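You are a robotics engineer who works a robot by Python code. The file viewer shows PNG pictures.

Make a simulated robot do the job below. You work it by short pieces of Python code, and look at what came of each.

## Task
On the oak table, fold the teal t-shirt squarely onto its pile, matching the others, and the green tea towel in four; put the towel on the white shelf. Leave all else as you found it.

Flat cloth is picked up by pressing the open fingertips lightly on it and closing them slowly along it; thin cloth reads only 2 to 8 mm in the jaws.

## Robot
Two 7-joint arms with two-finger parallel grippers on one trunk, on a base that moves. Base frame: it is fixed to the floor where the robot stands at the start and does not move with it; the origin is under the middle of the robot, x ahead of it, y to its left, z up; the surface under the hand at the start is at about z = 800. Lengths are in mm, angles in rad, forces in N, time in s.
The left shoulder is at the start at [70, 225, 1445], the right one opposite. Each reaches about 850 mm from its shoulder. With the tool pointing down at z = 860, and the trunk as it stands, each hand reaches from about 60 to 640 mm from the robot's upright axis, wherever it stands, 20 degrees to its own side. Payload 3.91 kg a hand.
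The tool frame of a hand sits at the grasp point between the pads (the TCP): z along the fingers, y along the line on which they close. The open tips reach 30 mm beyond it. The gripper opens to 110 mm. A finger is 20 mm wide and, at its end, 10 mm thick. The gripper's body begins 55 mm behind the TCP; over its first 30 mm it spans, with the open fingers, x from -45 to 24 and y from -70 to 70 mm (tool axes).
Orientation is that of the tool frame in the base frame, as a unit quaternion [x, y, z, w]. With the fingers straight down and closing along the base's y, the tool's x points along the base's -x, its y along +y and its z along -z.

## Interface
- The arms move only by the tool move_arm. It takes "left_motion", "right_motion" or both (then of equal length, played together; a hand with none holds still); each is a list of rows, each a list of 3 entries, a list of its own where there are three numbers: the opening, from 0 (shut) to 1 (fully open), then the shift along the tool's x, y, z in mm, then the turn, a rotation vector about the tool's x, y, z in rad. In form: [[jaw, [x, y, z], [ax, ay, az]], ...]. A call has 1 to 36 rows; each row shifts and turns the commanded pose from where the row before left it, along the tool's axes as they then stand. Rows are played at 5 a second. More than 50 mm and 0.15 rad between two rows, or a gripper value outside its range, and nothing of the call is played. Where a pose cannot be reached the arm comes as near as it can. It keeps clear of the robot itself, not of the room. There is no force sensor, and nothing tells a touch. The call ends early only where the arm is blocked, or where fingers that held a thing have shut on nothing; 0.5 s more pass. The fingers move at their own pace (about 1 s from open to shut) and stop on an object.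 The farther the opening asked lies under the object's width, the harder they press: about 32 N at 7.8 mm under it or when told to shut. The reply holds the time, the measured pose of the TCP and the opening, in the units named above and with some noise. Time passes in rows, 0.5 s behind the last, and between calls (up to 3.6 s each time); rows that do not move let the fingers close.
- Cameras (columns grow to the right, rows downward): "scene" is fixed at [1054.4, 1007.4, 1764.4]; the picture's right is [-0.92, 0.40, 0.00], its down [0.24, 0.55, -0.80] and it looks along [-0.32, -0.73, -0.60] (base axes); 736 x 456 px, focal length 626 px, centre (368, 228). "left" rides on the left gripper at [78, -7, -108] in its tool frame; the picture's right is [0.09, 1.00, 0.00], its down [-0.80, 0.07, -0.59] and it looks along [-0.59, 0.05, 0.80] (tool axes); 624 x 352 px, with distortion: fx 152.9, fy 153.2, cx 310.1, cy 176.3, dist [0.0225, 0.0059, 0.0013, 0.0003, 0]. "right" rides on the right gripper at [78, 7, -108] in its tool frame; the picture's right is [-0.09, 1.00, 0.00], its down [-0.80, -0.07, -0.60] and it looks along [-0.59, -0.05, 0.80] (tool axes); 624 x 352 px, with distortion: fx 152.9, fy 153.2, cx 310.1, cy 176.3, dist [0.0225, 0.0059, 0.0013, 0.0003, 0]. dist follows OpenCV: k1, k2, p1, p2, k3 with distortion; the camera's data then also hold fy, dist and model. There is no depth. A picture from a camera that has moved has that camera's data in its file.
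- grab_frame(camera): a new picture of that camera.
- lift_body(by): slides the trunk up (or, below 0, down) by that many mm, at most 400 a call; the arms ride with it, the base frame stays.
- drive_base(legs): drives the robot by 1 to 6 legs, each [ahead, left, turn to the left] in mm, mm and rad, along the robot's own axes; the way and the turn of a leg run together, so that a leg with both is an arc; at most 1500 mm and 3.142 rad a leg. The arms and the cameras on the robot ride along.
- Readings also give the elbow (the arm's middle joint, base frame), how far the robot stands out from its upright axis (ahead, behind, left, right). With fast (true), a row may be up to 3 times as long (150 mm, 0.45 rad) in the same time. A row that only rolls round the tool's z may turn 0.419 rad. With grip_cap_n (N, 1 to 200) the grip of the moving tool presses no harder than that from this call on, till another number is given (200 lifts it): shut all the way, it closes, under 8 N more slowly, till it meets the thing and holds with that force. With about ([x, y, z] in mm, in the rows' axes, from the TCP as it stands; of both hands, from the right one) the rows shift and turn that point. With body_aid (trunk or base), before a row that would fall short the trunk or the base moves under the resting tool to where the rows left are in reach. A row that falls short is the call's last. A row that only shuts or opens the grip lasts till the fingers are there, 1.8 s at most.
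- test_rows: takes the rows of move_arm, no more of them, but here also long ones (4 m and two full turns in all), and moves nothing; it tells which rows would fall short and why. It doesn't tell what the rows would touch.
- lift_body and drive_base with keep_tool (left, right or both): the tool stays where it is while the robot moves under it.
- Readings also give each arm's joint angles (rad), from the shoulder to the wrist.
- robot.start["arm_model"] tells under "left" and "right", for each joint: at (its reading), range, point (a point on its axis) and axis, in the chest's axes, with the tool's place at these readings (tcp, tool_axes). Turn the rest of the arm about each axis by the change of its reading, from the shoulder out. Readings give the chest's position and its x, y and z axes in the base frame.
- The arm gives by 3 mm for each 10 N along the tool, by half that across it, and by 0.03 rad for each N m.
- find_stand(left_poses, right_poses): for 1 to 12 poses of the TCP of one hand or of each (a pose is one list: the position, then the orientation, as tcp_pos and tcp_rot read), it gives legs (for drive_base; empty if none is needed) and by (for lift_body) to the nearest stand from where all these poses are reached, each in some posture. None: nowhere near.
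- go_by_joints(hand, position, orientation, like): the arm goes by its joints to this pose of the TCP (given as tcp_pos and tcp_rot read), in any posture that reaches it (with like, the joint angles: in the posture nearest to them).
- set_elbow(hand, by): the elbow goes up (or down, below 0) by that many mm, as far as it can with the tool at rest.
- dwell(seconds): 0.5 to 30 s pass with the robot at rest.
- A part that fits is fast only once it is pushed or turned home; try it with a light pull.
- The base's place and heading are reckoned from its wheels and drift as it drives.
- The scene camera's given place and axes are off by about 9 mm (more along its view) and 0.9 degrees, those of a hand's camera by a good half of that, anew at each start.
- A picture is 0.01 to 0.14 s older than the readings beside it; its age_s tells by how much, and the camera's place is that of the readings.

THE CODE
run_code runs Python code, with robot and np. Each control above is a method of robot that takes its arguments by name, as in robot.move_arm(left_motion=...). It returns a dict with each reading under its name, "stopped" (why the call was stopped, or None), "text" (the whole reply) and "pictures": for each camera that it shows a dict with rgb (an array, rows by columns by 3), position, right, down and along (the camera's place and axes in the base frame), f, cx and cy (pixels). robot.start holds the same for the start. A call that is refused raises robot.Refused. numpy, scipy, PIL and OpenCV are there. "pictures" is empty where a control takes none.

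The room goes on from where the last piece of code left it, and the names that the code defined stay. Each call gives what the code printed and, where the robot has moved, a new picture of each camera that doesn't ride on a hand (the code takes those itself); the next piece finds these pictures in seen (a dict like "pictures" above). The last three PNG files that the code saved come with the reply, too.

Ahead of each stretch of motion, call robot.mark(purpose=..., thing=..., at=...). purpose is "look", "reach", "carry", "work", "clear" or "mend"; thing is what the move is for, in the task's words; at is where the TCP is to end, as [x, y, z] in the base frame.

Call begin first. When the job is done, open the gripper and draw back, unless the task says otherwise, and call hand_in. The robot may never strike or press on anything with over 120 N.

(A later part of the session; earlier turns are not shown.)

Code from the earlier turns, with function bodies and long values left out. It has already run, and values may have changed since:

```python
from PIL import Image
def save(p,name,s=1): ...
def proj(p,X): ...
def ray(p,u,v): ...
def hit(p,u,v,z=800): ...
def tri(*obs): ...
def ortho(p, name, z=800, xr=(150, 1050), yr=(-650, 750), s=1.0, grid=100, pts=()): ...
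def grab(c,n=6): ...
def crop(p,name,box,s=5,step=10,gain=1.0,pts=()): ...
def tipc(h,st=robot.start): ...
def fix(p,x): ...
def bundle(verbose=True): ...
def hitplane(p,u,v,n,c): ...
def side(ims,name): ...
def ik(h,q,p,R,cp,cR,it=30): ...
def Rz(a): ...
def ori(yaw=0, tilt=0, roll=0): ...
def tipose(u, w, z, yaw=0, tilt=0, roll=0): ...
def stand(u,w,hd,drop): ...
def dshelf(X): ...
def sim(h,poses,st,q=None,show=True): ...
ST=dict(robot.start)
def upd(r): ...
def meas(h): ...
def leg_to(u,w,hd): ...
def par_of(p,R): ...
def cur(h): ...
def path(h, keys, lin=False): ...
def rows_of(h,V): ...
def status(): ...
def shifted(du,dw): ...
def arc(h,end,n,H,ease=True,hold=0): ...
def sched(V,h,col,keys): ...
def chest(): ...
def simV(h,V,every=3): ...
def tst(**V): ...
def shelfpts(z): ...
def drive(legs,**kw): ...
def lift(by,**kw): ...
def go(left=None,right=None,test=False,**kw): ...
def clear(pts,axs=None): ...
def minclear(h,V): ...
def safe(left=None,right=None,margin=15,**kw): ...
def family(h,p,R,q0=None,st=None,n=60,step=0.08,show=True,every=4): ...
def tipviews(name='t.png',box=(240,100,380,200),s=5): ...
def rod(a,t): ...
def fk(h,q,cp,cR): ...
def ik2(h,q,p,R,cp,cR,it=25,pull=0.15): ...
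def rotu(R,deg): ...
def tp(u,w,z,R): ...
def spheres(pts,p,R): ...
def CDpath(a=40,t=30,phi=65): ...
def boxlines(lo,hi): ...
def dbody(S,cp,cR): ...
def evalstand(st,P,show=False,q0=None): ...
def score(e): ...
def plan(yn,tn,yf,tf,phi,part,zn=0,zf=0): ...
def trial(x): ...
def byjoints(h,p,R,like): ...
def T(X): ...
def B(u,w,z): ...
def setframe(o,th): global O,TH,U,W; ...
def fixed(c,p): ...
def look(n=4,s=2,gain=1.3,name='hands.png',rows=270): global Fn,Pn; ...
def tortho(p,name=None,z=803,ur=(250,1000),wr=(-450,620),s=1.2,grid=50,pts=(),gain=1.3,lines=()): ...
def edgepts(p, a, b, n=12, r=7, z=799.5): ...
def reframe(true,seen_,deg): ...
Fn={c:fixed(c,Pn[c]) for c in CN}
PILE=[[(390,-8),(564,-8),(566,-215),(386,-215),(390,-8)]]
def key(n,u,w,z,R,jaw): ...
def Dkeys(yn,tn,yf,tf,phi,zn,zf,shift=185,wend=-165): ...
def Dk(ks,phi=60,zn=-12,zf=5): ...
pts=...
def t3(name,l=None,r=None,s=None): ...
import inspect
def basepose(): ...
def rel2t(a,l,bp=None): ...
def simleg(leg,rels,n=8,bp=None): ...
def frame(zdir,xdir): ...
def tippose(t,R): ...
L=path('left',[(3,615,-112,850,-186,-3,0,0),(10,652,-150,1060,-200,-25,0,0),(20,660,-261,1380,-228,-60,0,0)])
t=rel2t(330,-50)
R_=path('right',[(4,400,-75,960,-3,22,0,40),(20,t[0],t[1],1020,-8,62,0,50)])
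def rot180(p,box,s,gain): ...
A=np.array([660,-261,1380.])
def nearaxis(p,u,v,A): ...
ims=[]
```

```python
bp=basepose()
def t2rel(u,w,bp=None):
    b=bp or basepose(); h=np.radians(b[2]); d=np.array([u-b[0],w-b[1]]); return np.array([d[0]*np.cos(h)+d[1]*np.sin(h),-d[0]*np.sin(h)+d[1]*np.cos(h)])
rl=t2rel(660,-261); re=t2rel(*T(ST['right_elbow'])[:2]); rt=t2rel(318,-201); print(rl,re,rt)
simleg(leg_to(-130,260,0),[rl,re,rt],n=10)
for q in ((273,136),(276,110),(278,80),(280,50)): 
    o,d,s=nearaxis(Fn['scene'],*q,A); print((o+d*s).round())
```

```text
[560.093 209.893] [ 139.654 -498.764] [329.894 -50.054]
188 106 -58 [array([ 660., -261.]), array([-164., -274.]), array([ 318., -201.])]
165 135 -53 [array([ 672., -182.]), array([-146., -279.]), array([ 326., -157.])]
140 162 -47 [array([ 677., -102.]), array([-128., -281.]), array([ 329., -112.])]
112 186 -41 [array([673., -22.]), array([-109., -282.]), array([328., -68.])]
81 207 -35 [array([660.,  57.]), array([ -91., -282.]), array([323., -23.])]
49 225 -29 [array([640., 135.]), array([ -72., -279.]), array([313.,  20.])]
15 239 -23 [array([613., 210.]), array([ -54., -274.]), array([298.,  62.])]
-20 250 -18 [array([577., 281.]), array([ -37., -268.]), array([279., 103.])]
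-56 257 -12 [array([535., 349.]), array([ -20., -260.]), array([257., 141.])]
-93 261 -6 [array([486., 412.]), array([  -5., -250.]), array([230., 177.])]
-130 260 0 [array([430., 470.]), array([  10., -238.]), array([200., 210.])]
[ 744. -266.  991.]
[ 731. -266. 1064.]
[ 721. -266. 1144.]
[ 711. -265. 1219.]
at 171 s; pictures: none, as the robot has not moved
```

```python
def leg_between(a,b):
    th=np.radians(b[2]-a[2]); d=Rz(-np.radians(a[2]))[:2,:2]@(np.array(b[:2])-np.array(a[:2]))
    if abs(th)>1e-3:
        V=np.array([[np.sin(th),-(1-np.cos(th))],[1-np.cos(th),np.sin(th)]])/th; d=np.linalg.solve(V,d)
    return [float(d[0]),float(d[1]),float(th)]
mid=(45,200,-35); l1=leg_to(*mid); l2=leg_between(mid,(-130,260,0))
simleg(l1,[rl,re,rt],n=4); simleg(l2,[rl,re,rt],n=4,bp=mid)
robot.mark(purpose='carry',thing='green tea towel',at=B(410,470,1400).tolist())
drive([l1,l2])
look(1)
crop(Pn['scene'],'a.png',(380,40,600,400),s=3,step=10,gain=1.5)
```

```text
188 106 -58 [array([ 660., -261.]), array([-164., -274.]), array([ 318., -201.])]
156 135 -53 [array([ 663., -182.]), array([-155., -279.]), array([ 317., -157.])]
121 160 -47 [array([ 658., -103.]), array([-146., -283.]), array([ 311., -114.])]
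84 182 -41 [array([645., -25.]), array([-136., -286.]), array([301., -71.])]
45 200 -35 [array([624.,  51.]), array([-127., -289.]), array([287., -30.])]
45 200 -35 [array([624.,  51.]), array([-127., -289.]), array([287., -30.])]
5 225 -26 [array([600., 165.]), array([ -90., -284.]), array([279.,  34.])]
-38 244 -17 [array([559., 275.]), array([ -55., -274.]), array([262.,  97.])]
-83 255 -9 [array([502., 378.]), array([ -21., -259.]), array([235., 156.])]
-130 260 0 [array([430., 470.]), array([  10., -239.]), array([200., 210.])]
None base [-121.8  262.5    0. ] -1.1
left cmd [ 439.3  456.6 1380.7 -170.6  -60.1   -0.2    0. ] meas [ 439.3  456.6 1380.7 -170.6  -60.1   -0.2] open 1.8 q [ 2.64  0.75 -2.17  2.21 -1.24 -0.35 -0.05] elb [  75.  673. 1603.]
right cmd [ 205.7  201.5 1019.7   49.3   62.     0.3   50. ] meas [ 205.7  201.5 1019.7   49.3   62.     0.3] open 50.2 q [ 0.7   1.22 -1.94  2.31  0.48 -0.26  0.64] elb [   6. -243. 1309.]
at 176 s; pictures: scene, hands.png, a.png
```

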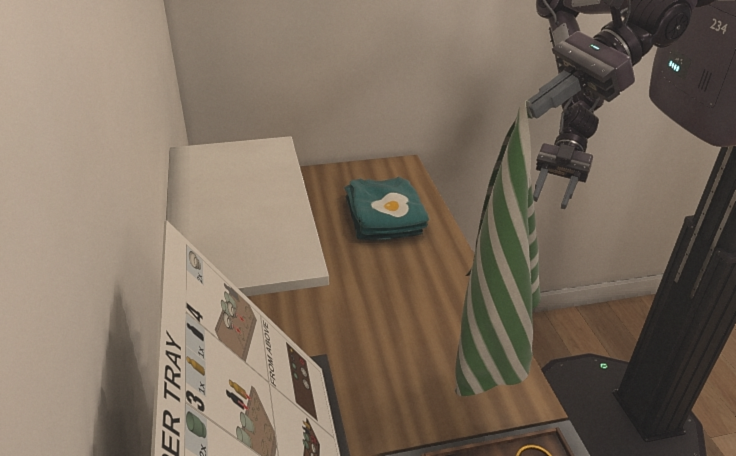

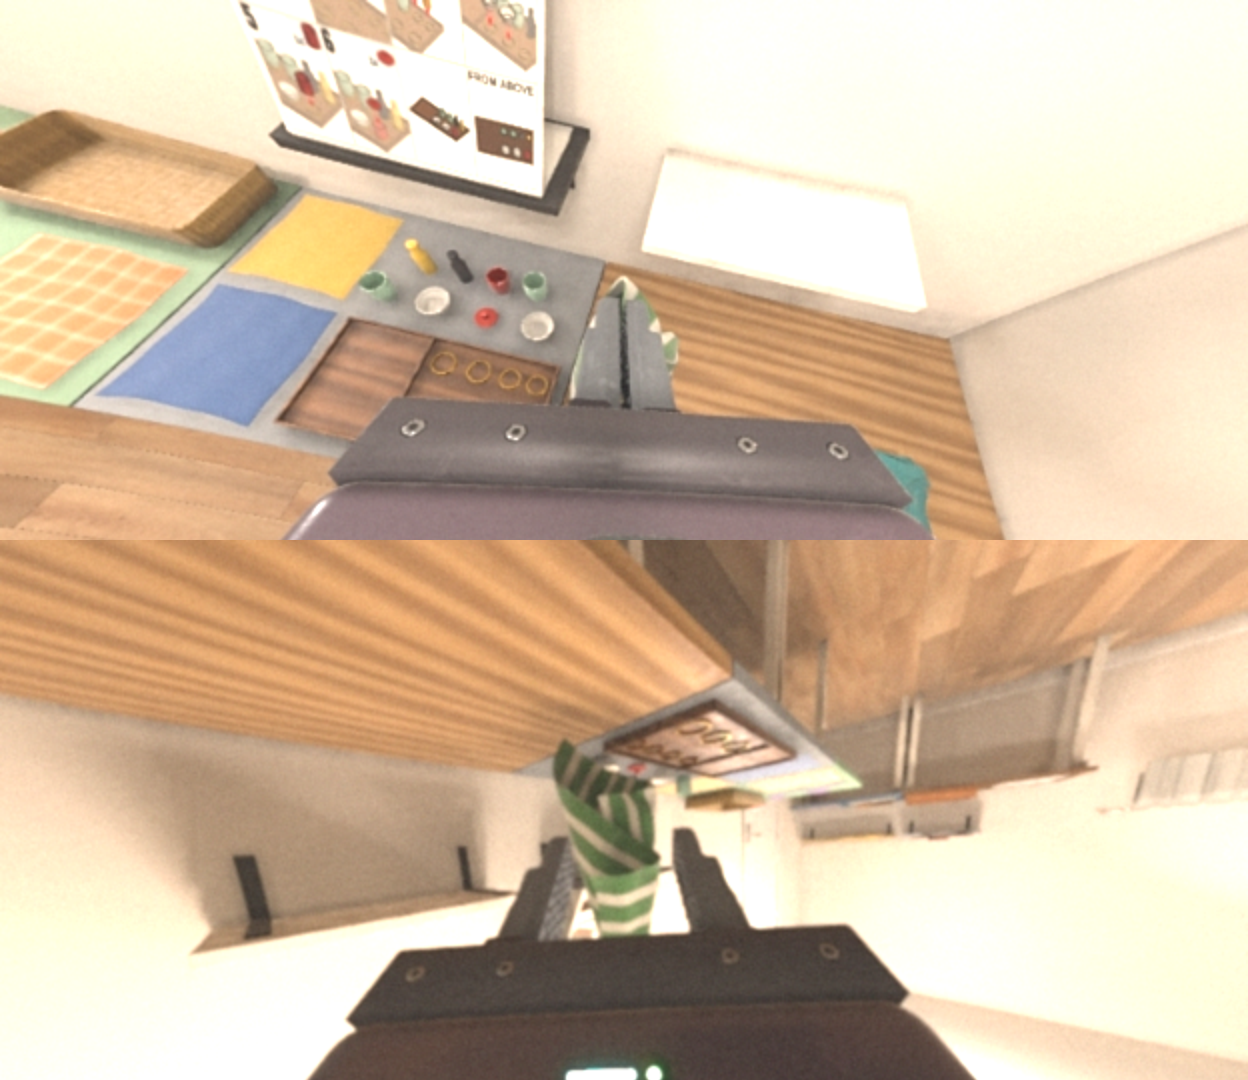

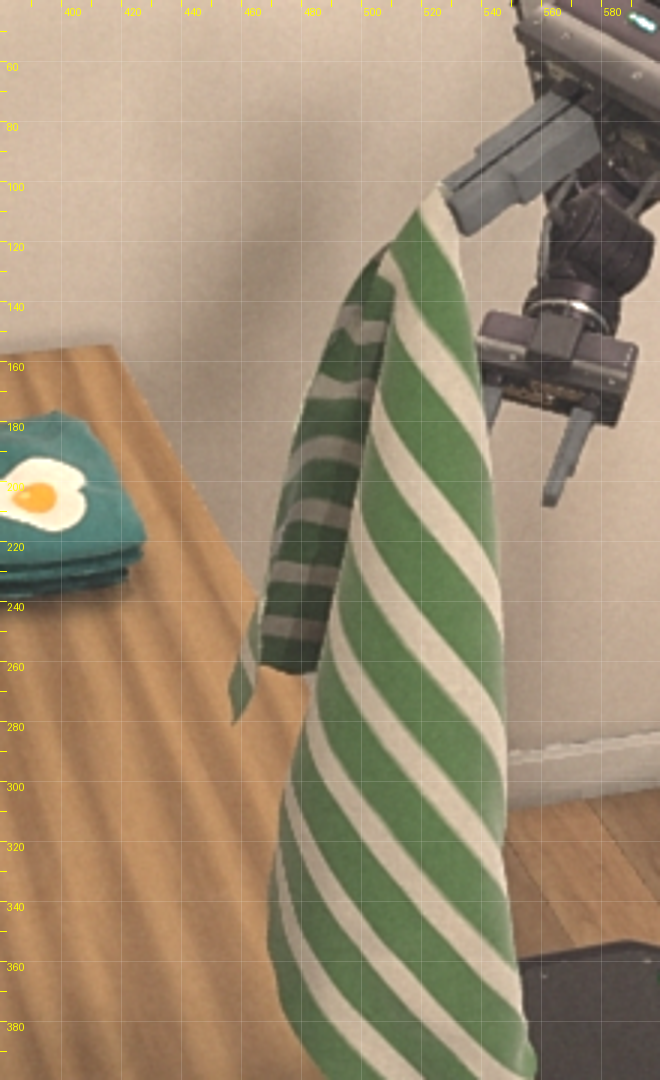

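```python
status()
look(3,name=None)
im=tortho(Fn['left'],'a.png',z=799.5,ur=(250,1020),wr=(-480,700),s=1.0,gain=0.9,lines=[[(296,574),(972,574),(972,-425),(296,-425),(296,574)],PILE])
im=tortho(Fn['right'],'b.png',z=799.5,ur=(250,1020),wr=(-100,700),s=1.2,gain=1.0,lines=[[(296,574),(972,574),(972,-425),(296,-425),(296,574)]])
def tipsof(h,gap=None):
    p,R=meas(h); g=ST[h+'_opening']/2+5; return [p+R@[x,y,30] for y in (-g,g) for x in (-10,10)]
pts=[proj(Fn['scene'],X) for h in ('left','right') for X in tipsof(h)]
crop(Pn['scene'],'c.png',(430,60,610,320),s=4,step=10,gain=1.5,pts=pts)
```

```text
left cmd [ 439.3  456.6 1380.7 -170.6  -60.1   -0.2    0. ] meas [ 439.3  456.6 1380.7 -170.6  -60.1   -0.2] open 1.8 q [ 2.64  0.75 -2.17  2.21 -1.24 -0.35 -0.05] elb [  75.  673. 1603.]
right cmd [ 205.7  201.5 1019.7   49.3   62.     0.3   50. ] meas [ 205.7  201.5 1019.7   49.3   62.     0.3] open 50.2 q [ 0.7   1.22 -1.94  2.31  0.48 -0.26  0.64] elb [   6. -243. 1309.]
Traceback (most recent call last):
  File "code97", line 3, in <module>
    im=tortho(Fn['left'],'a.png',z=799.5,ur=(250,1020),wr=(-480,700),s=1.0,gain=0.9,lines=[[(296,574),(972,574),(972,-425),(296,-425),(296,574)],PILE])
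  File "code57", line 35, in tortho
    for L in lines: d.line([((wr[1]-q[1])*s,(ur[1]-q[0])*s) for q in L],fill=(255,0,0,160))
                              ~~~~~^~~~~
TypeError: unsupported operand type(s) for -: 'int' and 'tuple'
at 183 s; pictures: none, as the robot has not moved
```

```python
print(PILE)
TAB=[(296,574),(972,574),(972,-425),(296,-425),(296,574)]
im=tortho(Fn['left'],'a.png',z=799.5,ur=(250,1020),wr=(-480,700),s=1.0,gain=0.9,lines=[TAB]+PILE)
im=tortho(Fn['right'],'b.png',z=799.5,ur=(250,1020),wr=(-100,700),s=1.2,gain=1.0,lines=[TAB])
def tipsof(h,gap=None):
    p,R=meas(h); g=ST[h+'_opening']/2+5; return [p+R@[x,y,30] for y in (-g,g) for x in (-10,10)]
pts=[proj(Fn['scene'],X) for h in ('left','right') for X in tipsof(h)]
crop(Pn['scene'],'c.png',(430,60,610,320),s=4,step=10,gain=1.5,pts=pts)
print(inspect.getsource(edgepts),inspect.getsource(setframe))
```

```text
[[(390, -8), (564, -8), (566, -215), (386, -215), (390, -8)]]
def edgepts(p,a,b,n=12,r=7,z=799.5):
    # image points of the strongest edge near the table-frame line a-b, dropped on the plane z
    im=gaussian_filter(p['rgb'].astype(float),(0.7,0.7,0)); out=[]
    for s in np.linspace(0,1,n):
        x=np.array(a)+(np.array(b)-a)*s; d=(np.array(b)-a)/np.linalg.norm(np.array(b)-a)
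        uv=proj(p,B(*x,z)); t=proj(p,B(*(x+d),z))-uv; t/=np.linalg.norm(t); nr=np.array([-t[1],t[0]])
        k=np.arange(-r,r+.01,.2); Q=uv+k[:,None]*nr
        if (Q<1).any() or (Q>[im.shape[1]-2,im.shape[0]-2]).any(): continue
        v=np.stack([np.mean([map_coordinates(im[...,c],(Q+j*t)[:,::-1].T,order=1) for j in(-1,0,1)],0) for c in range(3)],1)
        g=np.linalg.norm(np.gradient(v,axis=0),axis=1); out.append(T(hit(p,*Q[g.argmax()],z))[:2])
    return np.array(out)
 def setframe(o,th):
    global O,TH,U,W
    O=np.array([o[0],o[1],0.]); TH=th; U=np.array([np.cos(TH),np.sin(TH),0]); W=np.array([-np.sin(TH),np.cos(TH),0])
at 183 s; pictures: a.png, b.png, c.png
```

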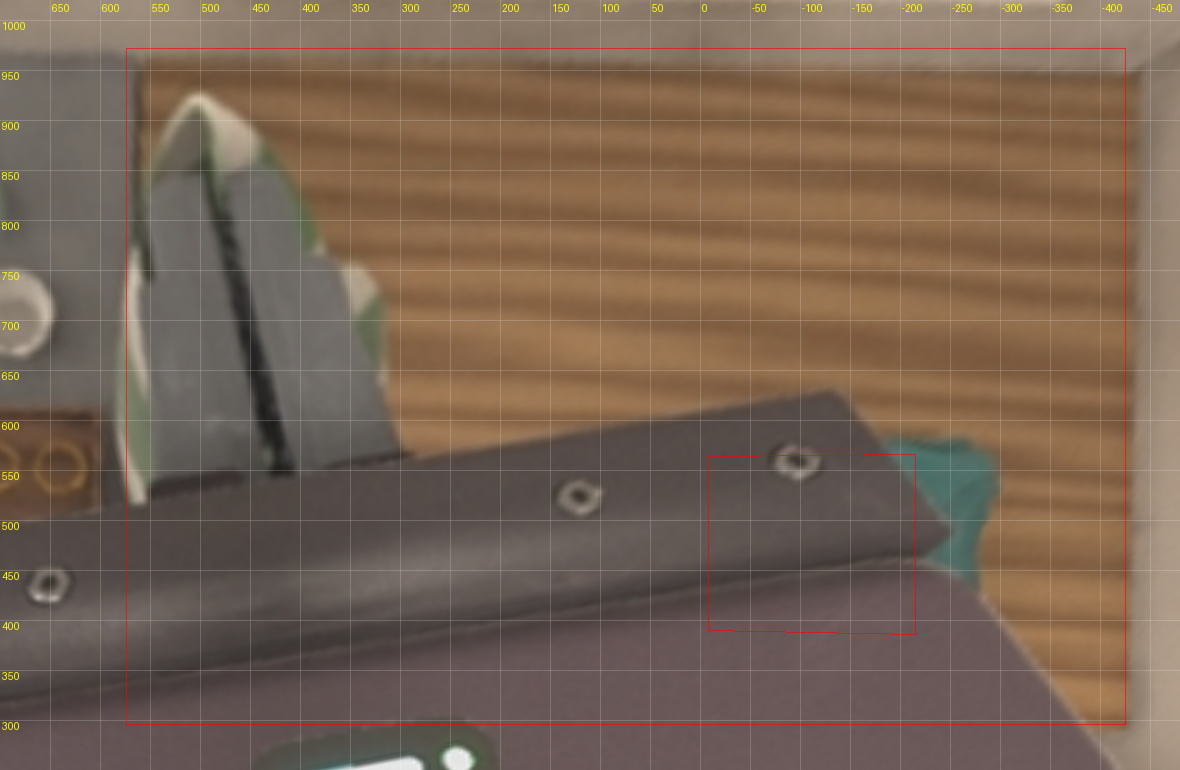

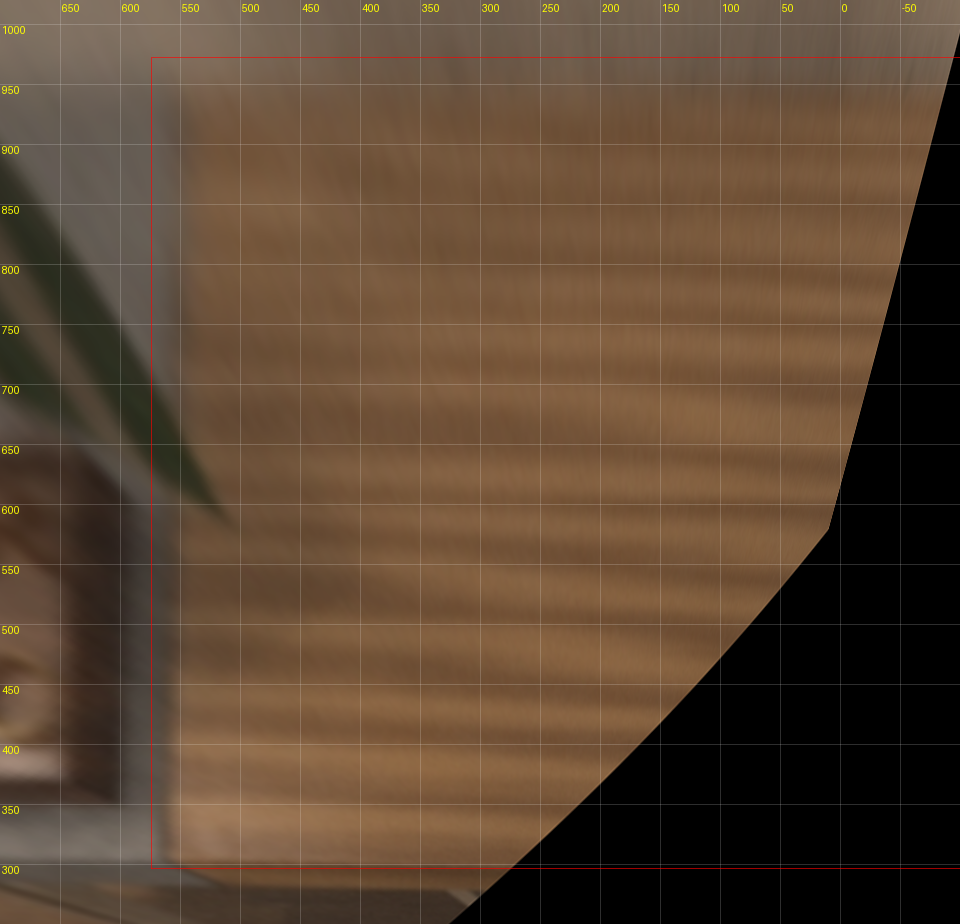

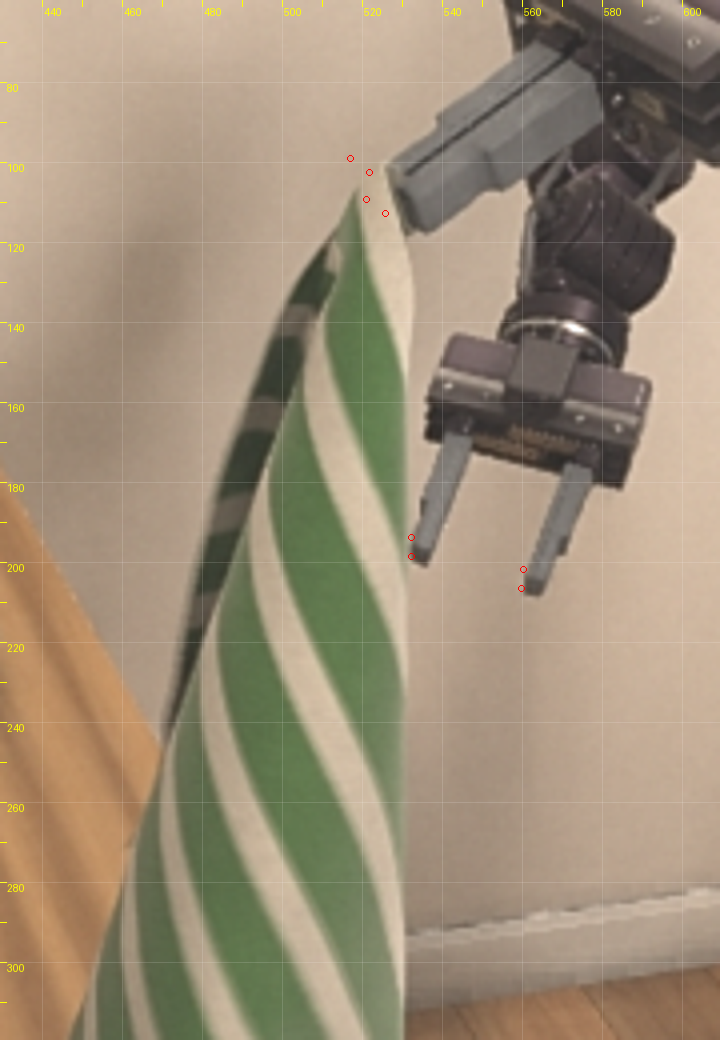

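```python
from scipy.optimize import least_squares
fe=edgepts(Fn['right'],(301,330),(301,545),r=3); le=edgepts(Fn['right'],(320,562),(480,558),r=3)
print(fe.round(1).T,le.round(1).T)
tl=np.mean(tipsof('left'),0); tr=tipsof('right'); obs=[(tl,(530.6,109.3)),((tr[0]+tr[1])/2,None),((tr[2]+tr[3])/2,None)]
pr=[proj(Fn['scene'],o[0]) for o in obs]; print(pr)
O2=[(T(tl),np.array((530.6,109.3)))]+[(T(o[0]),np.array((534.7,198.3) if p[0]<545 else (563,206.3))) for o,p in zip(obs[1:],pr[1:])]
c0=np.array([300,400.])
def tru(x,q): return c0+x[:2]+Rz(np.radians(x[2]))[:2,:2]@(np.asarray(q)[:2]-c0)
def res(x):
    r=[ (proj(Fn['scene'],B(*tru(x,t),t[2]))-uv) for t,uv in O2]
    r.append(np.array([tru(x,q)[0]-296 for q in fe])/5); r.append(np.array([tru(x,q)[1]-574 for q in le])/10)
    r.append((tru(x,(947,-438))-(972,-425))/10); r.append((tru(x,(292,-428))-(296,-425))/8)
    return np.concatenate(r)
s=least_squares(res,[0,0,0]); print(s.x,res(s.x).round(1))
```

```text
[[298.5 298.8 299.4 299.4 300.2 301.1 301.1 302.1 302.6 302.7 302.7 302.2]
 [329.7 349.1 368.7 388.1 407.9 427.8 447.3 467.5 487.5 507.1 526.8 546. ]] [[322.1 333.2 347.9 362.4 376.3 391.2 405.6 420.  435.  448.7 463.1 476.6]
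 [569.5 556.8 557.6 557.1 555.4 556.3 555.8 555.4 556.4 554.5 554.1 552.2]]
[array([521.535, 105.986]), array([532.362, 196.349]), array([560.043, 204.224])]
[-5.255 11.476  1.13 ] [-0.6  0.7  0.1  0.6 -0.2  0.3 -0.3 -0.3 -0.2 -0.3 -0.2 -0.1 -0.2 -0.1 -0.1 -0.1 -0.2 -0.4  0.7 -0.5 -0.4 -0.4 -0.6 -0.4 -0.5 -0.5 -0.4 -0.5 -0.5 -0.7 -1.4
  1.1  0.9  1.1]
at 183 s; pictures: none, as the robot has not moved
```

```python
reframe(c0+s.x[:2],c0,-s.x[2])
print(basepose()); status()
look(2,name=None)
print([proj(Fn['scene'],x).round(1) for x in [np.mean(tipsof('left'),0)]], edgepts(Fn['right'],(296,340),(296,555),r=3)[:,0].round(1))
crop(Pn['right'],'a.png',(260,85,360,205),s=9,step=10,gain=1.0)
crop(Pn['scene'],'b.png',(420,80,580,420),s=3,step=10,gain=1.5)
```

```text
(np.float64(-124.27415556188608), np.float64(265.6449751806484), np.float64(0.0024475910714356055))
left cmd [ 432.9  470.9 1380.7 -169.5  -60.1   -0.2    0. ] meas [ 432.9  470.9 1380.7 -169.5  -60.1   -0.2] open 1.8 q [ 2.64  0.75 -2.17  2.21 -1.24 -0.35 -0.05] elb [  65.  680. 1603.]
right cmd [ 204.4  211.2 1019.7   50.5   62.     0.3   50. ] meas [ 204.4  211.2 1019.7   50.5   62.     0.3] open 50.2 q [ 0.7   1.22 -1.94  2.31  0.48 -0.26  0.64] elb [  14. -237. 1309.]
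[array([530., 110.])] [294.6 294.5 294.5 294.8 294.8 294.7 295.1 295.1 295.6 295.5 295.5 294.9]
at 183 s; pictures: a.png, b.png
```

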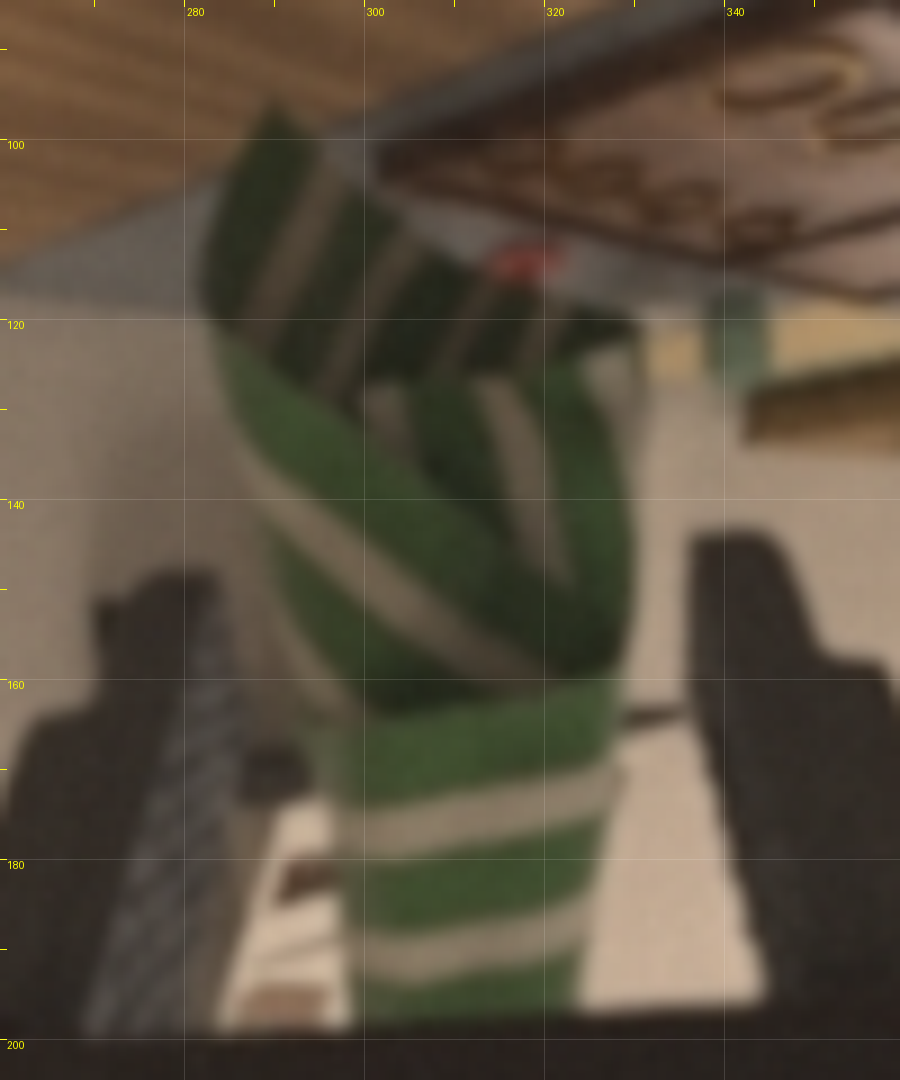

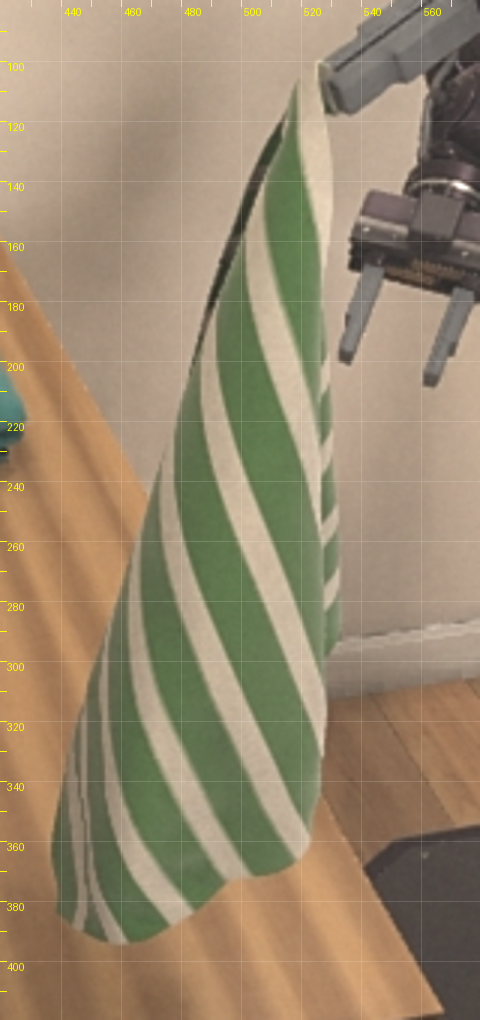

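```python
L=path('left',[(13,450,405,1372,-258,-60,0,0),(18,452,400,1328,-265,-60,0,0)])
R_=path('right',[(18,275,255,1000,66,74,0,50)])
simV('left',L,4); simV('right',R_,6)
robot.mark(purpose='reach',thing='green tea towel',at=B(360,380,1000).tolist())
safe(L,R_)
```

```text
4 [ 440.  442. 1380. -208.  -60.   -0.] q [ 2.58  1.22 -2.21  2.15 -0.71 -0.03 -1.05] err 0 0.00 elb [  15.  764. 1499.] wr [ 272.  532. 1498.] shelf 463 wall 854
8 [ 446.  420. 1378. -237.  -60.   -0.] q [ 2.45  1.17 -2.24  1.88 -0.48  0.52 -1.45] err 0 0.00 elb [  37.  757. 1500.] wr [ 343.  581. 1496.] shelf 422 wall 854
12 [ 449.  407. 1373. -255.  -60.   -0.] q [ 2.33  1.02 -2.24  1.64 -0.36  0.88 -1.61] err 0 0.00 elb [  76.  734. 1515.] wr [ 402.  591. 1492.] shelf 388 wall 854
16 [ 451.  401. 1351. -264.  -60.    0.] q [ 2.24  0.94 -2.25  1.54 -0.29  1.02 -1.69] err 0 0.00 elb [  99.  720. 1514.] wr [ 430.  590. 1469.] shelf 356 wall 854
18 [ 452.  400. 1328. -265.  -60.    0.] q [ 2.2   0.93 -2.26  1.53 -0.26  1.02 -1.72] err 0 0.00 elb [ 106.  718. 1508.] wr [ 435.  590. 1447.] shelf 337 wall 854
6 [ 228.  226. 1013.   56.   66.    0.] q [ 0.75  1.16 -1.9   2.19  0.4  -0.12  0.72] err 0 0.00 elb [  32. -230. 1301.] wr [ 114.   60. 1112.] shelf 525 wall 137
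12 [ 251.  240. 1007.   61.   70.    0.] q [ 0.79  1.08 -1.87  2.05  0.35  0.02  0.77] err 0 0.00 elb [  51. -219. 1291.] wr [ 150.   60. 1091.] shelf 493 wall 148
18 [ 275.  255. 1000.   66.   74.    0.] q [ 0.82  0.99 -1.85  1.9   0.31  0.18  0.82] err 0 0.00 elb [  71. -204. 1279.] wr [ 189.   62. 1070.] shelf 461 wall 163
every row is in reach {'left': array([337., 830.]), 'right': array([461., 130.])}
left 18 rows, max step 11.4 mm 0.182 rad
right 18 rows, max step 5.0 mm 0.019 rad
Traceback (most recent call last):
  File "code101", line 5, in <module>
    safe(L,R_)
    ~~~~^^^^^^
  File "code36", line 16, in safe
    return go(left,right,**kw)
  File "code35", line 5, in go
    r=_go(left,right,test,**kw)
  File "code13", line 39, in go
    r=upd(robot.move_arm(**a,**kw))
          ~~~~~~~~~~~~~~^^^^^^^^^^
Refused: row 1 steps farther than a row can; nothing moved
at 183 s; pictures: scene
```

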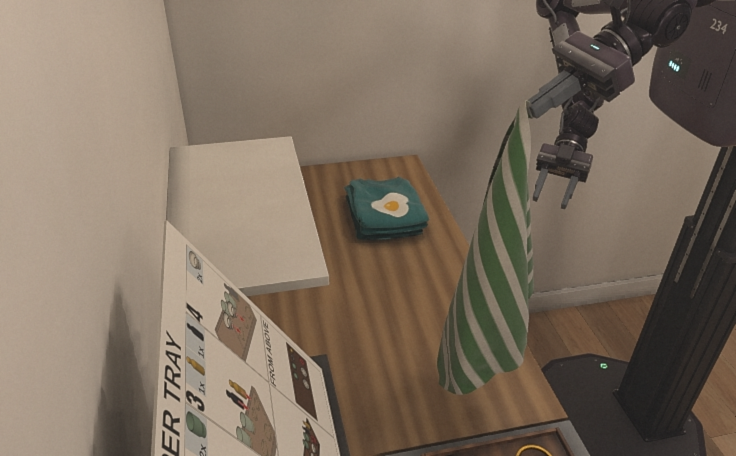

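```python
look(2,name=None)
crop(Pn['right'],'a.png',(220,40,400,205),s=6,step=10,gain=1.2)
crop(Pn['scene'],'b.png',(400,60,620,420),s=3,step=10,gain=1.5)
V1=Fn['right']
```

```text
at 183 s; pictures: a.png, b.png
```

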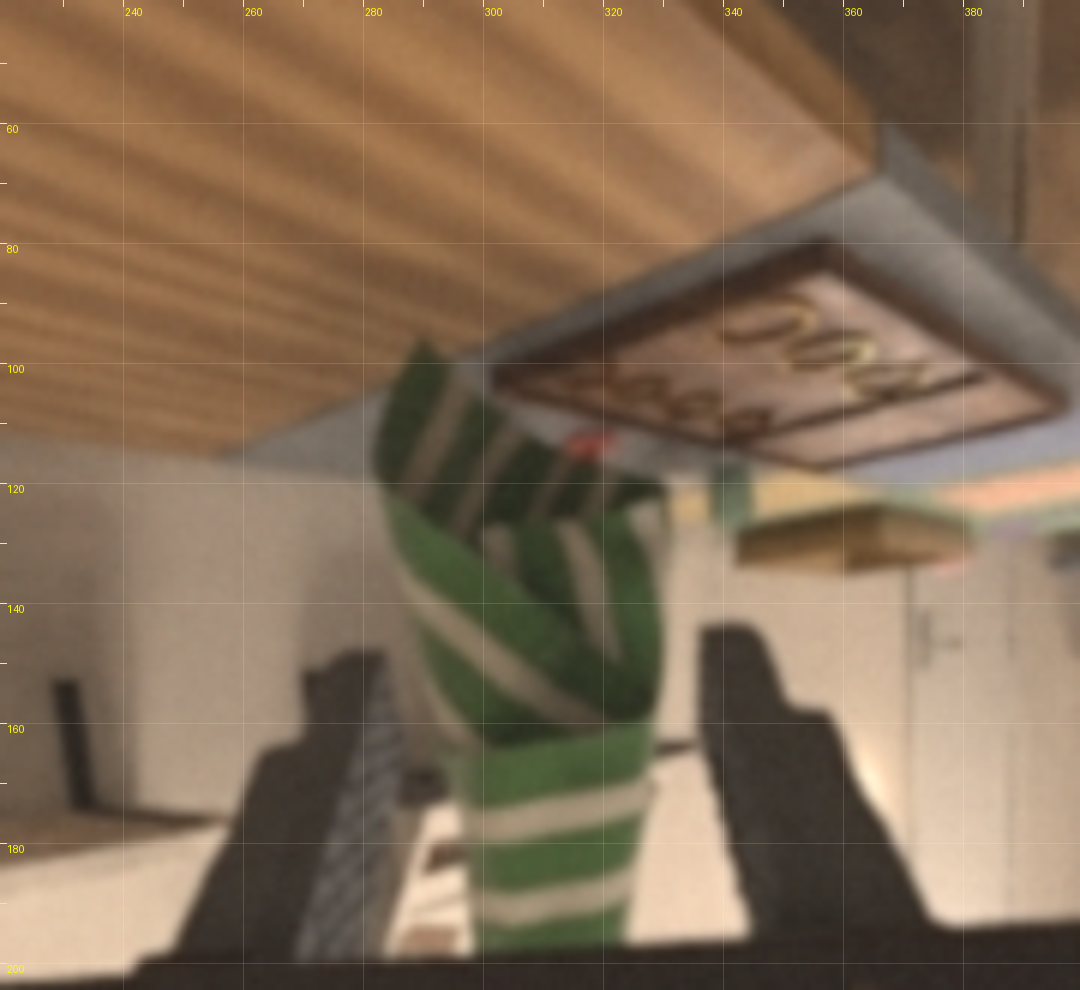

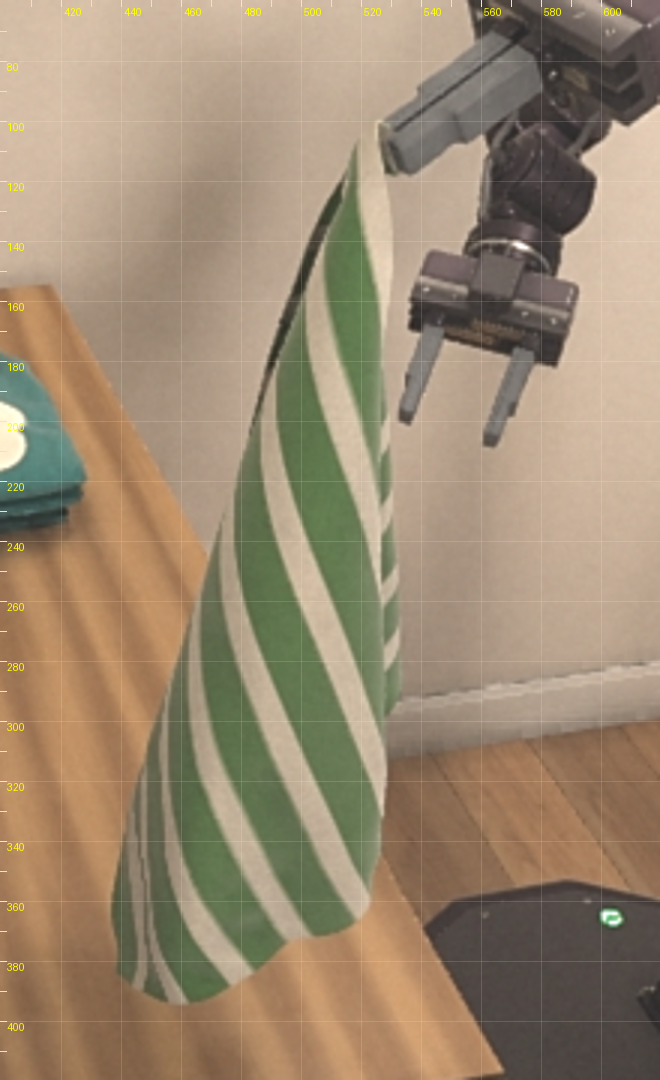

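```python
L=path('left',[(2,434,467,1380.7,-175,-60,0,0),(9,442,436,1380,-220,-60,0,0),(16,450,405,1365,-259,-60,0,0),(21,452,400,1328,-265,-60,0,0)])
R_=path('right',[(21,275,255,1000,66,74,0,50)])
robot.mark(purpose='reach',thing='green tea towel',at=B(360,380,1000).tolist())
safe(L,R_)
look(1,name=None)
crop(Pn['right'],'a.png',(220,40,400,205),s=6,step=10,gain=1.2)
crop(Pn['scene'],'b.png',(400,60,620,420),s=3,step=10,gain=1.5)
```

```text
every row is in reach {'left': array([337., 806.]), 'right': array([461., 130.])}
left 21 rows, max step 9.4 mm 0.129 rad
right 21 rows, max step 4.3 mm 0.017 rad
left cmd [ 452.  400. 1328.   95.  -60.    0.    0.] meas [ 453.2  400.  1328.6   94.9  -59.9   -0.1] open 1.8 q [ 2.14  0.96 -2.15  1.53 -0.4   1.   -1.81] elb [ 105.  723. 1498.]
right cmd [ 275.  255. 1000.   66.   74.   -0.   50.] meas [275.1 255.2 999.8  64.8  73.8  -0.8] open 50.2 q [ 0.8   1.   -1.83  1.92  0.31  0.18  0.8 ] elb [  66. -204. 1279.]
at 190 s; pictures: scene, a.png, b.png
```

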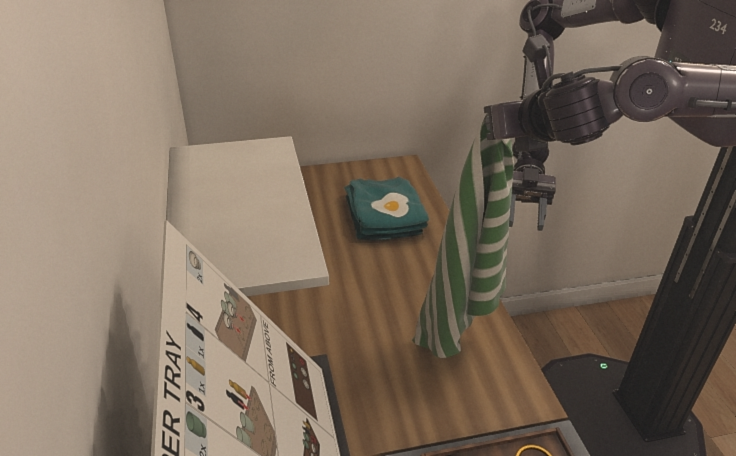

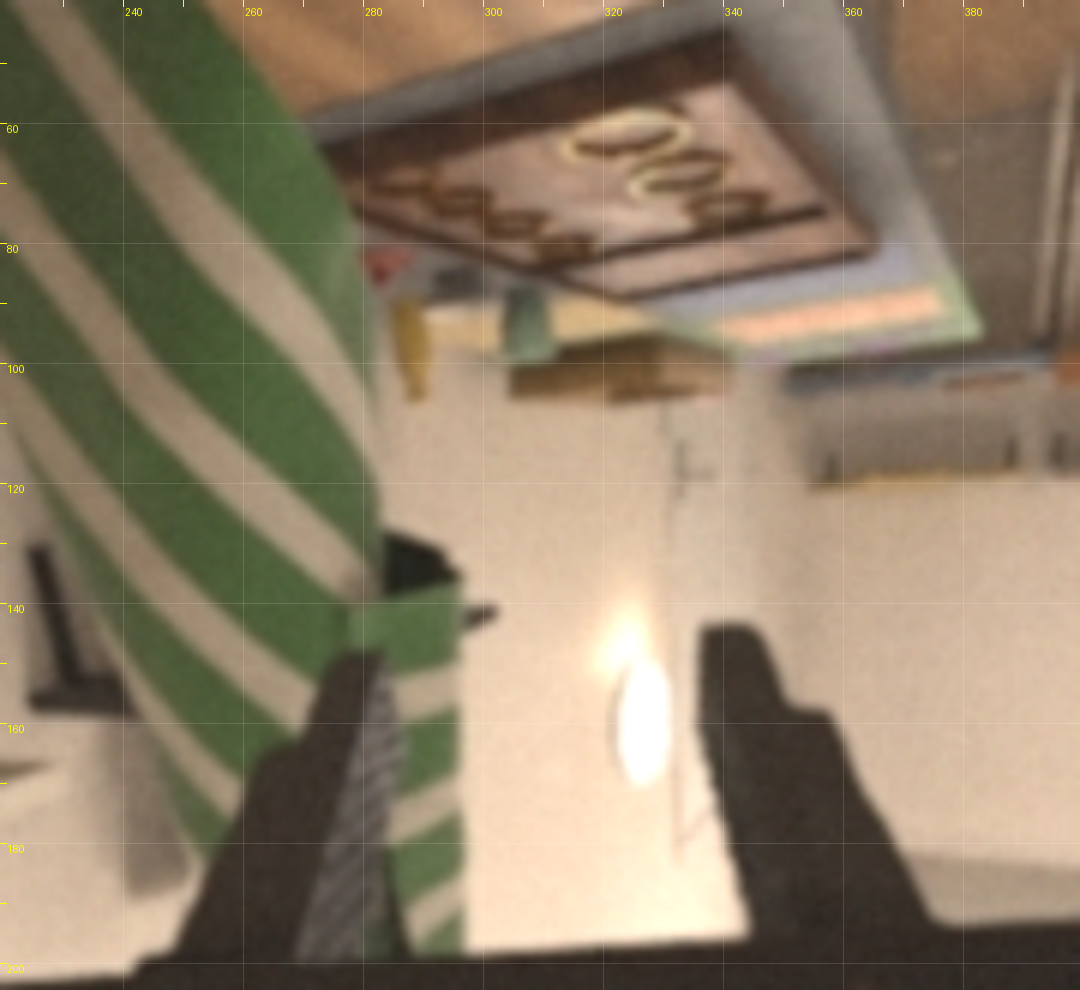

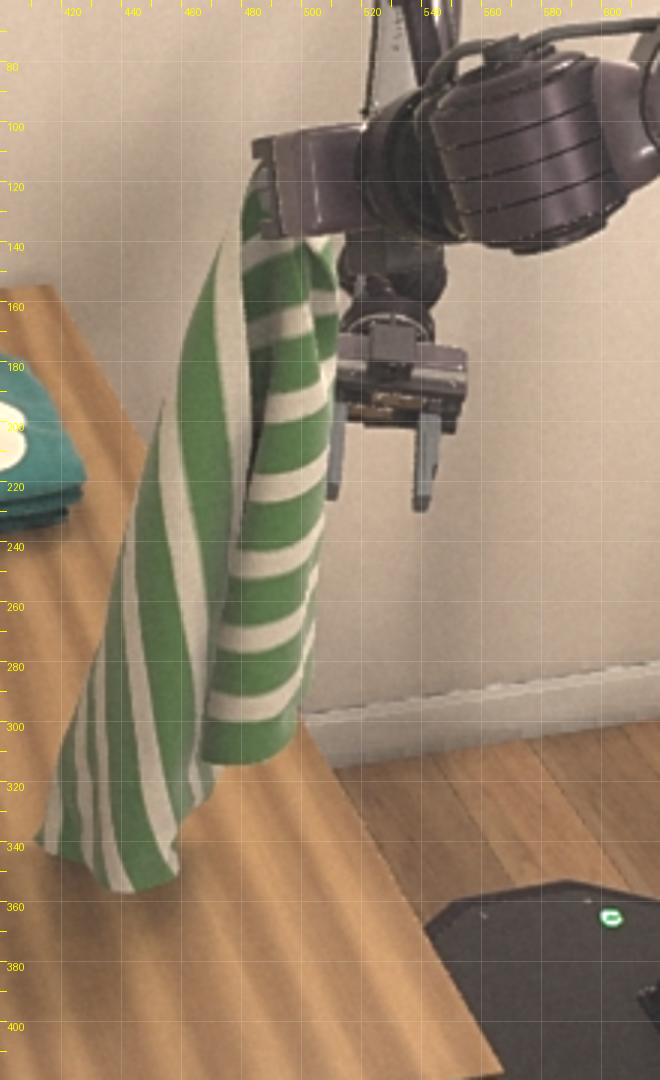

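```python
look(3,name=None)
crop(Pn['right'],'a.png',(170,0,380,205),s=5,step=10,gain=1.3)
crop(Pn['scene'],'b.png',(440,200,540,340),s=8,step=10,gain=1.5)
V1=Fn['right']; S1=Fn['scene']
crop(Pn['left'],'c.png',(220,100,400,205),s=6,step=10,gain=1.0)
```

```text
at 191 s; pictures: a.png, b.png, c.png
```

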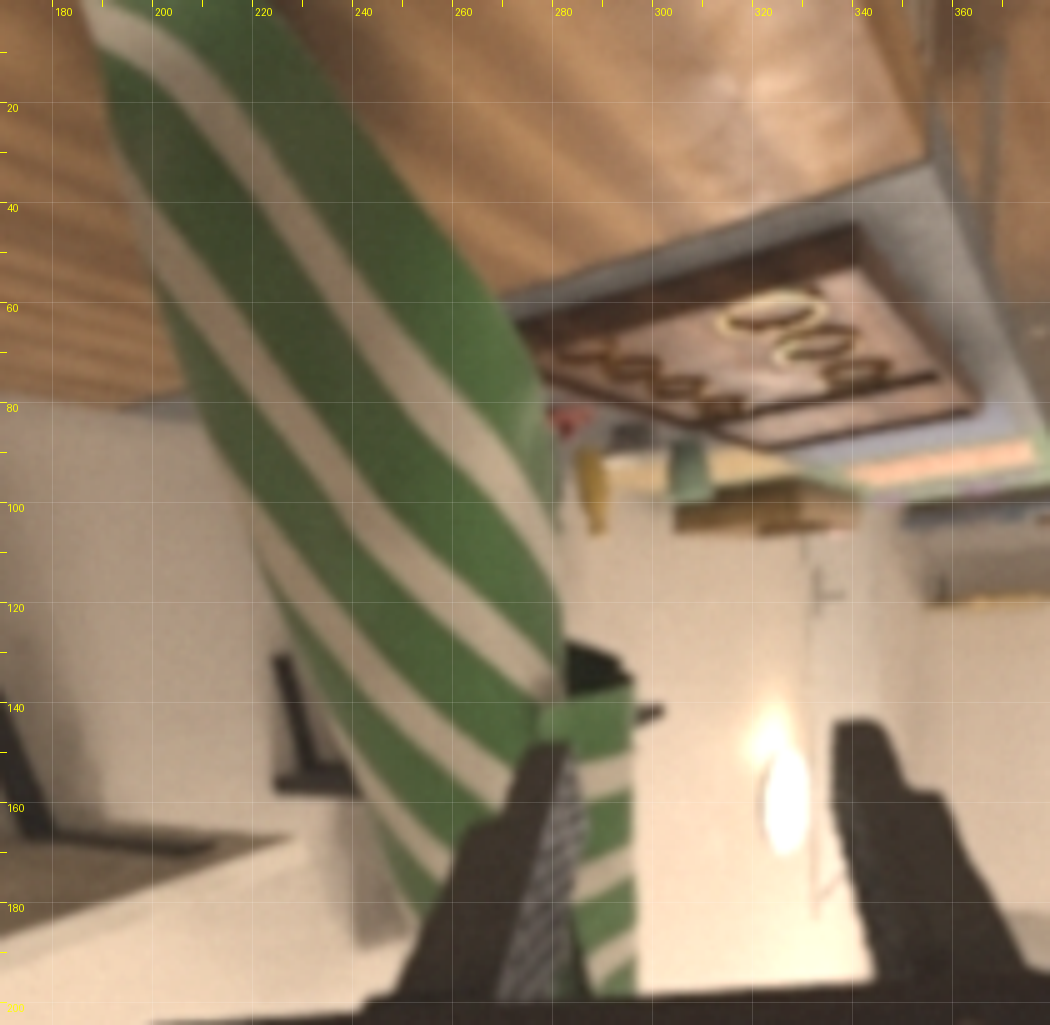

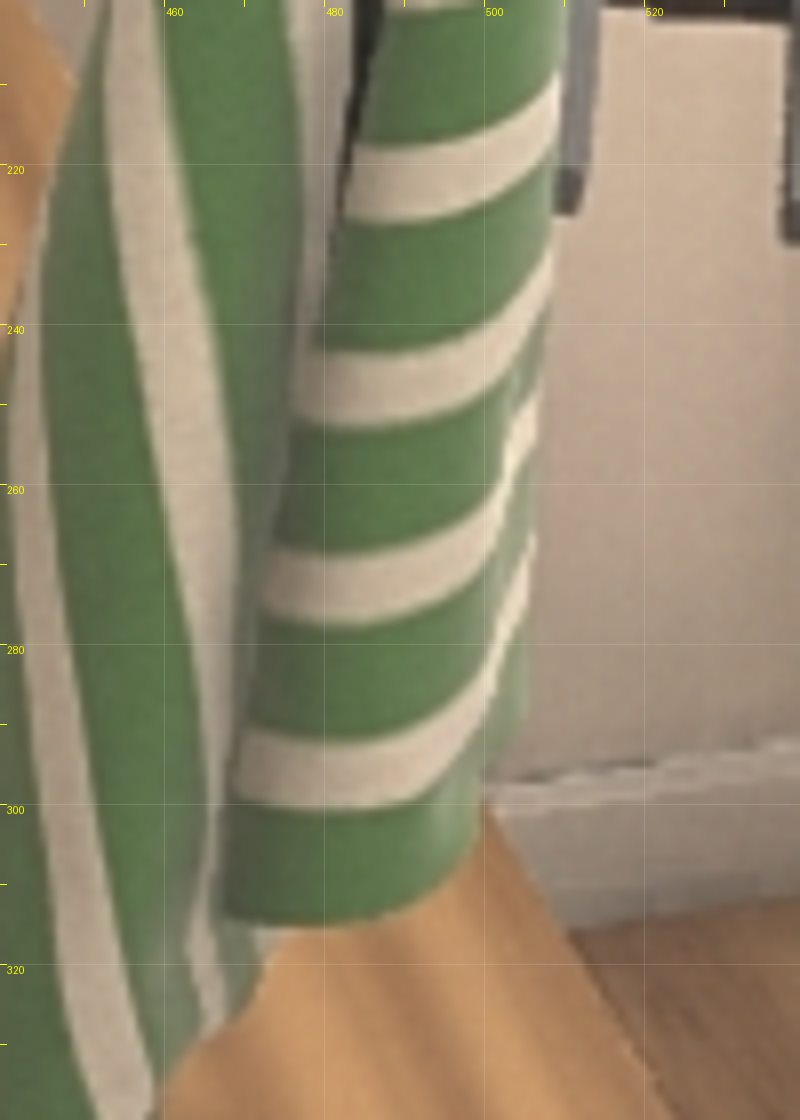

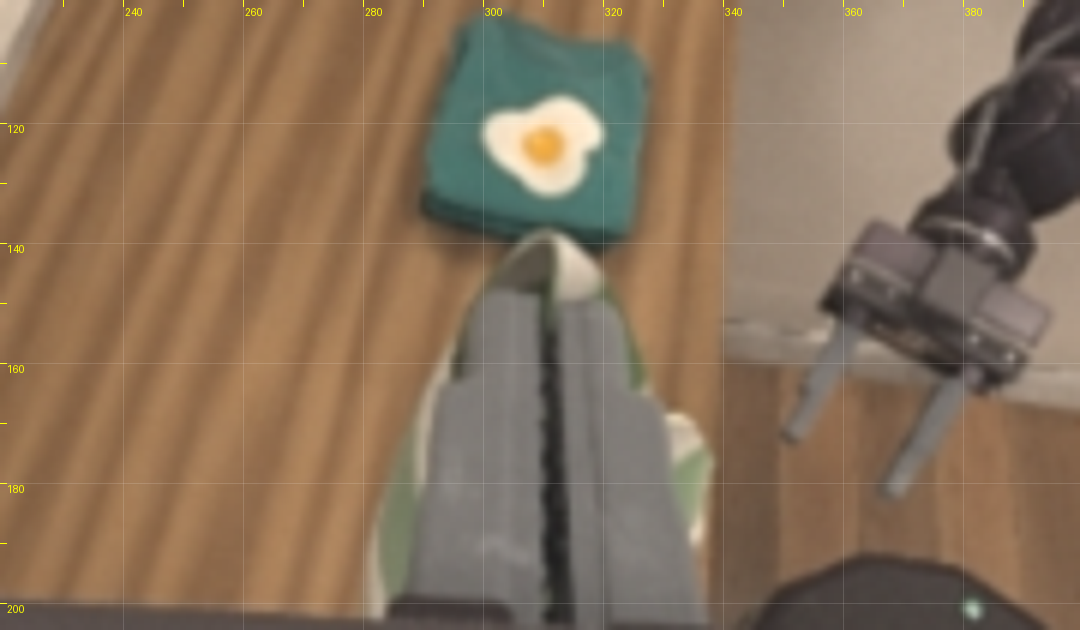

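```python
A=np.array([453,400,1328.])
o=T(V1['position']); print('cam',o.round())
for q in ((277.5,141),(296.5,136.5),(283,128),(280,198)):
    d=T(V1['position']+ray(V1,*q))-o
    print(q,d.round(2))
    for s_ in (240,270,300,330,360,390): X=o+d*s_; print('   ',X.round(),round(np.linalg.norm(X-A)),proj(S1,B(*X)).round(1))
t3('sil',r=(296.5,136.5),s=(505,289)); t3('back',r=(283,128),s=(478,315))
```

```text
cam [206. 116. 975.]
(277.5, 141) [0.61 0.78 0.11]
    [ 353.  304. 1002.] 354 [498.5 247.4]
    [ 371.  327. 1006.] 341 [494.6 254.5]
    [ 389.  351. 1009.] 329 [490.5 261.8]
    [ 408.  374. 1012.] 320 [486.3 269.5]
    [ 426.  398. 1016.] 313 [481.8 277.5]
    [ 444.  421. 1019.] 310 [477.2 285.8]
(296.5, 136.5) [0.51 0.85 0.1 ]
    [329. 320. 998.] 361 [512.6 252.5]
    [ 344.  346. 1001.] 348 [510.8 260.4]
    [ 360.  372. 1004.] 338 [508.8 268.6]
    [ 375.  397. 1007.] 330 [506.8 277.2]
    [ 390.  423. 1010.] 325 [504.7 286.1]
    [ 406.  448. 1013.] 322 [502.5 295.5]
(283, 128) [0.58 0.81 0.04]
    [345. 311. 985.] 371 [502.4 256. ]
    [362. 336. 986.] 360 [499.  264.3]
    [379. 360. 987.] 351 [495.5 273. ]
    [397. 384. 988.] 345 [491.9 281.9]
    [414. 409. 989.] 341 [488.2 291.3]
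    [432. 433. 991.] 340 [484.3 301. ]
(280, 198) [0.58 0.68 0.45]
    [ 345.  279. 1084.] 293 [503.3 206.2]
    [ 362.  299. 1097.] 268 [500.  207.3]
    [ 379.  319. 1111.] 243 [496.5 208.5]
    [ 397.  340. 1125.] 219 [492.9 209.7]
    [ 414.  360. 1138.] 198 [489.1 210.9]
    [ 431.  380. 1152.] 179 [485.1 212.2]
sil [ 394.1  430.5 1010.9] [[0.4, -0.0], [-0.5, -0.2]]
back [456.3 467.1 992.3] [[-0.2, 0.1], [0.3, 0.1]]
at 191 s; pictures: none, as the robot has not moved
```

```python
R_=path('right',[(2,290,258,1002,69,74.5,0,50),(7,375,282,1017,85,79,0,44),(10,394,303,1022,89,80,0,40)])
simV('right',R_,5)
robot.mark(purpose='reach',thing='green tea towel',at=B(400,358,1027).tolist())
safe(None,R_)
look(2,name=None)
crop(Pn['right'],'a.png',(220,60,400,205),s=6,step=10,gain=1.3)
crop(Pn['scene'],'b.png',(420,180,540,360),s=6,step=10,gain=1.5)
V2=Fn['right']
```

```text
5 [ 343.  270. 1011.   79.   77.    0.] q [ 0.96  0.83 -1.78  1.59  0.12  0.52  0.92] err 0 0.00 elb [ 120. -170. 1278.] wr [ 302.   60. 1069.] shelf 359 wall 197
10 [ 394.  303. 1022.   89.   80.    0.] q [ 1.04  0.59 -1.76  1.25  0.04  0.8   0.97] err 0 0.00 elb [ 167. -113. 1271.] wr [ 390.   86. 1070.] shelf 281 wall 254
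every row is in reach {'right': array([281., 165.])}
right 10 rows, max step 23.2 mm 0.070 rad
left cmd [ 452.  400. 1328.   95.  -60.    0.    0.] meas [ 453.3  400.8 1328.4   94.9  -59.9   -0.1] open 1.8 q [ 2.15  0.96 -2.15  1.54 -0.4   1.   -1.81] elb [ 104.  724. 1498.]
right cmd [ 394.  303. 1022.   89.   80.   -0.   40.] meas [ 394.2  302.4 1021.8   88.6   79.7   -0.3] open 40.1 q [ 1.05  0.61 -1.77  1.28  0.04  0.79  0.97] elb [ 165. -117. 1274.]
at 194 s; pictures: scene, a.png, b.png
```

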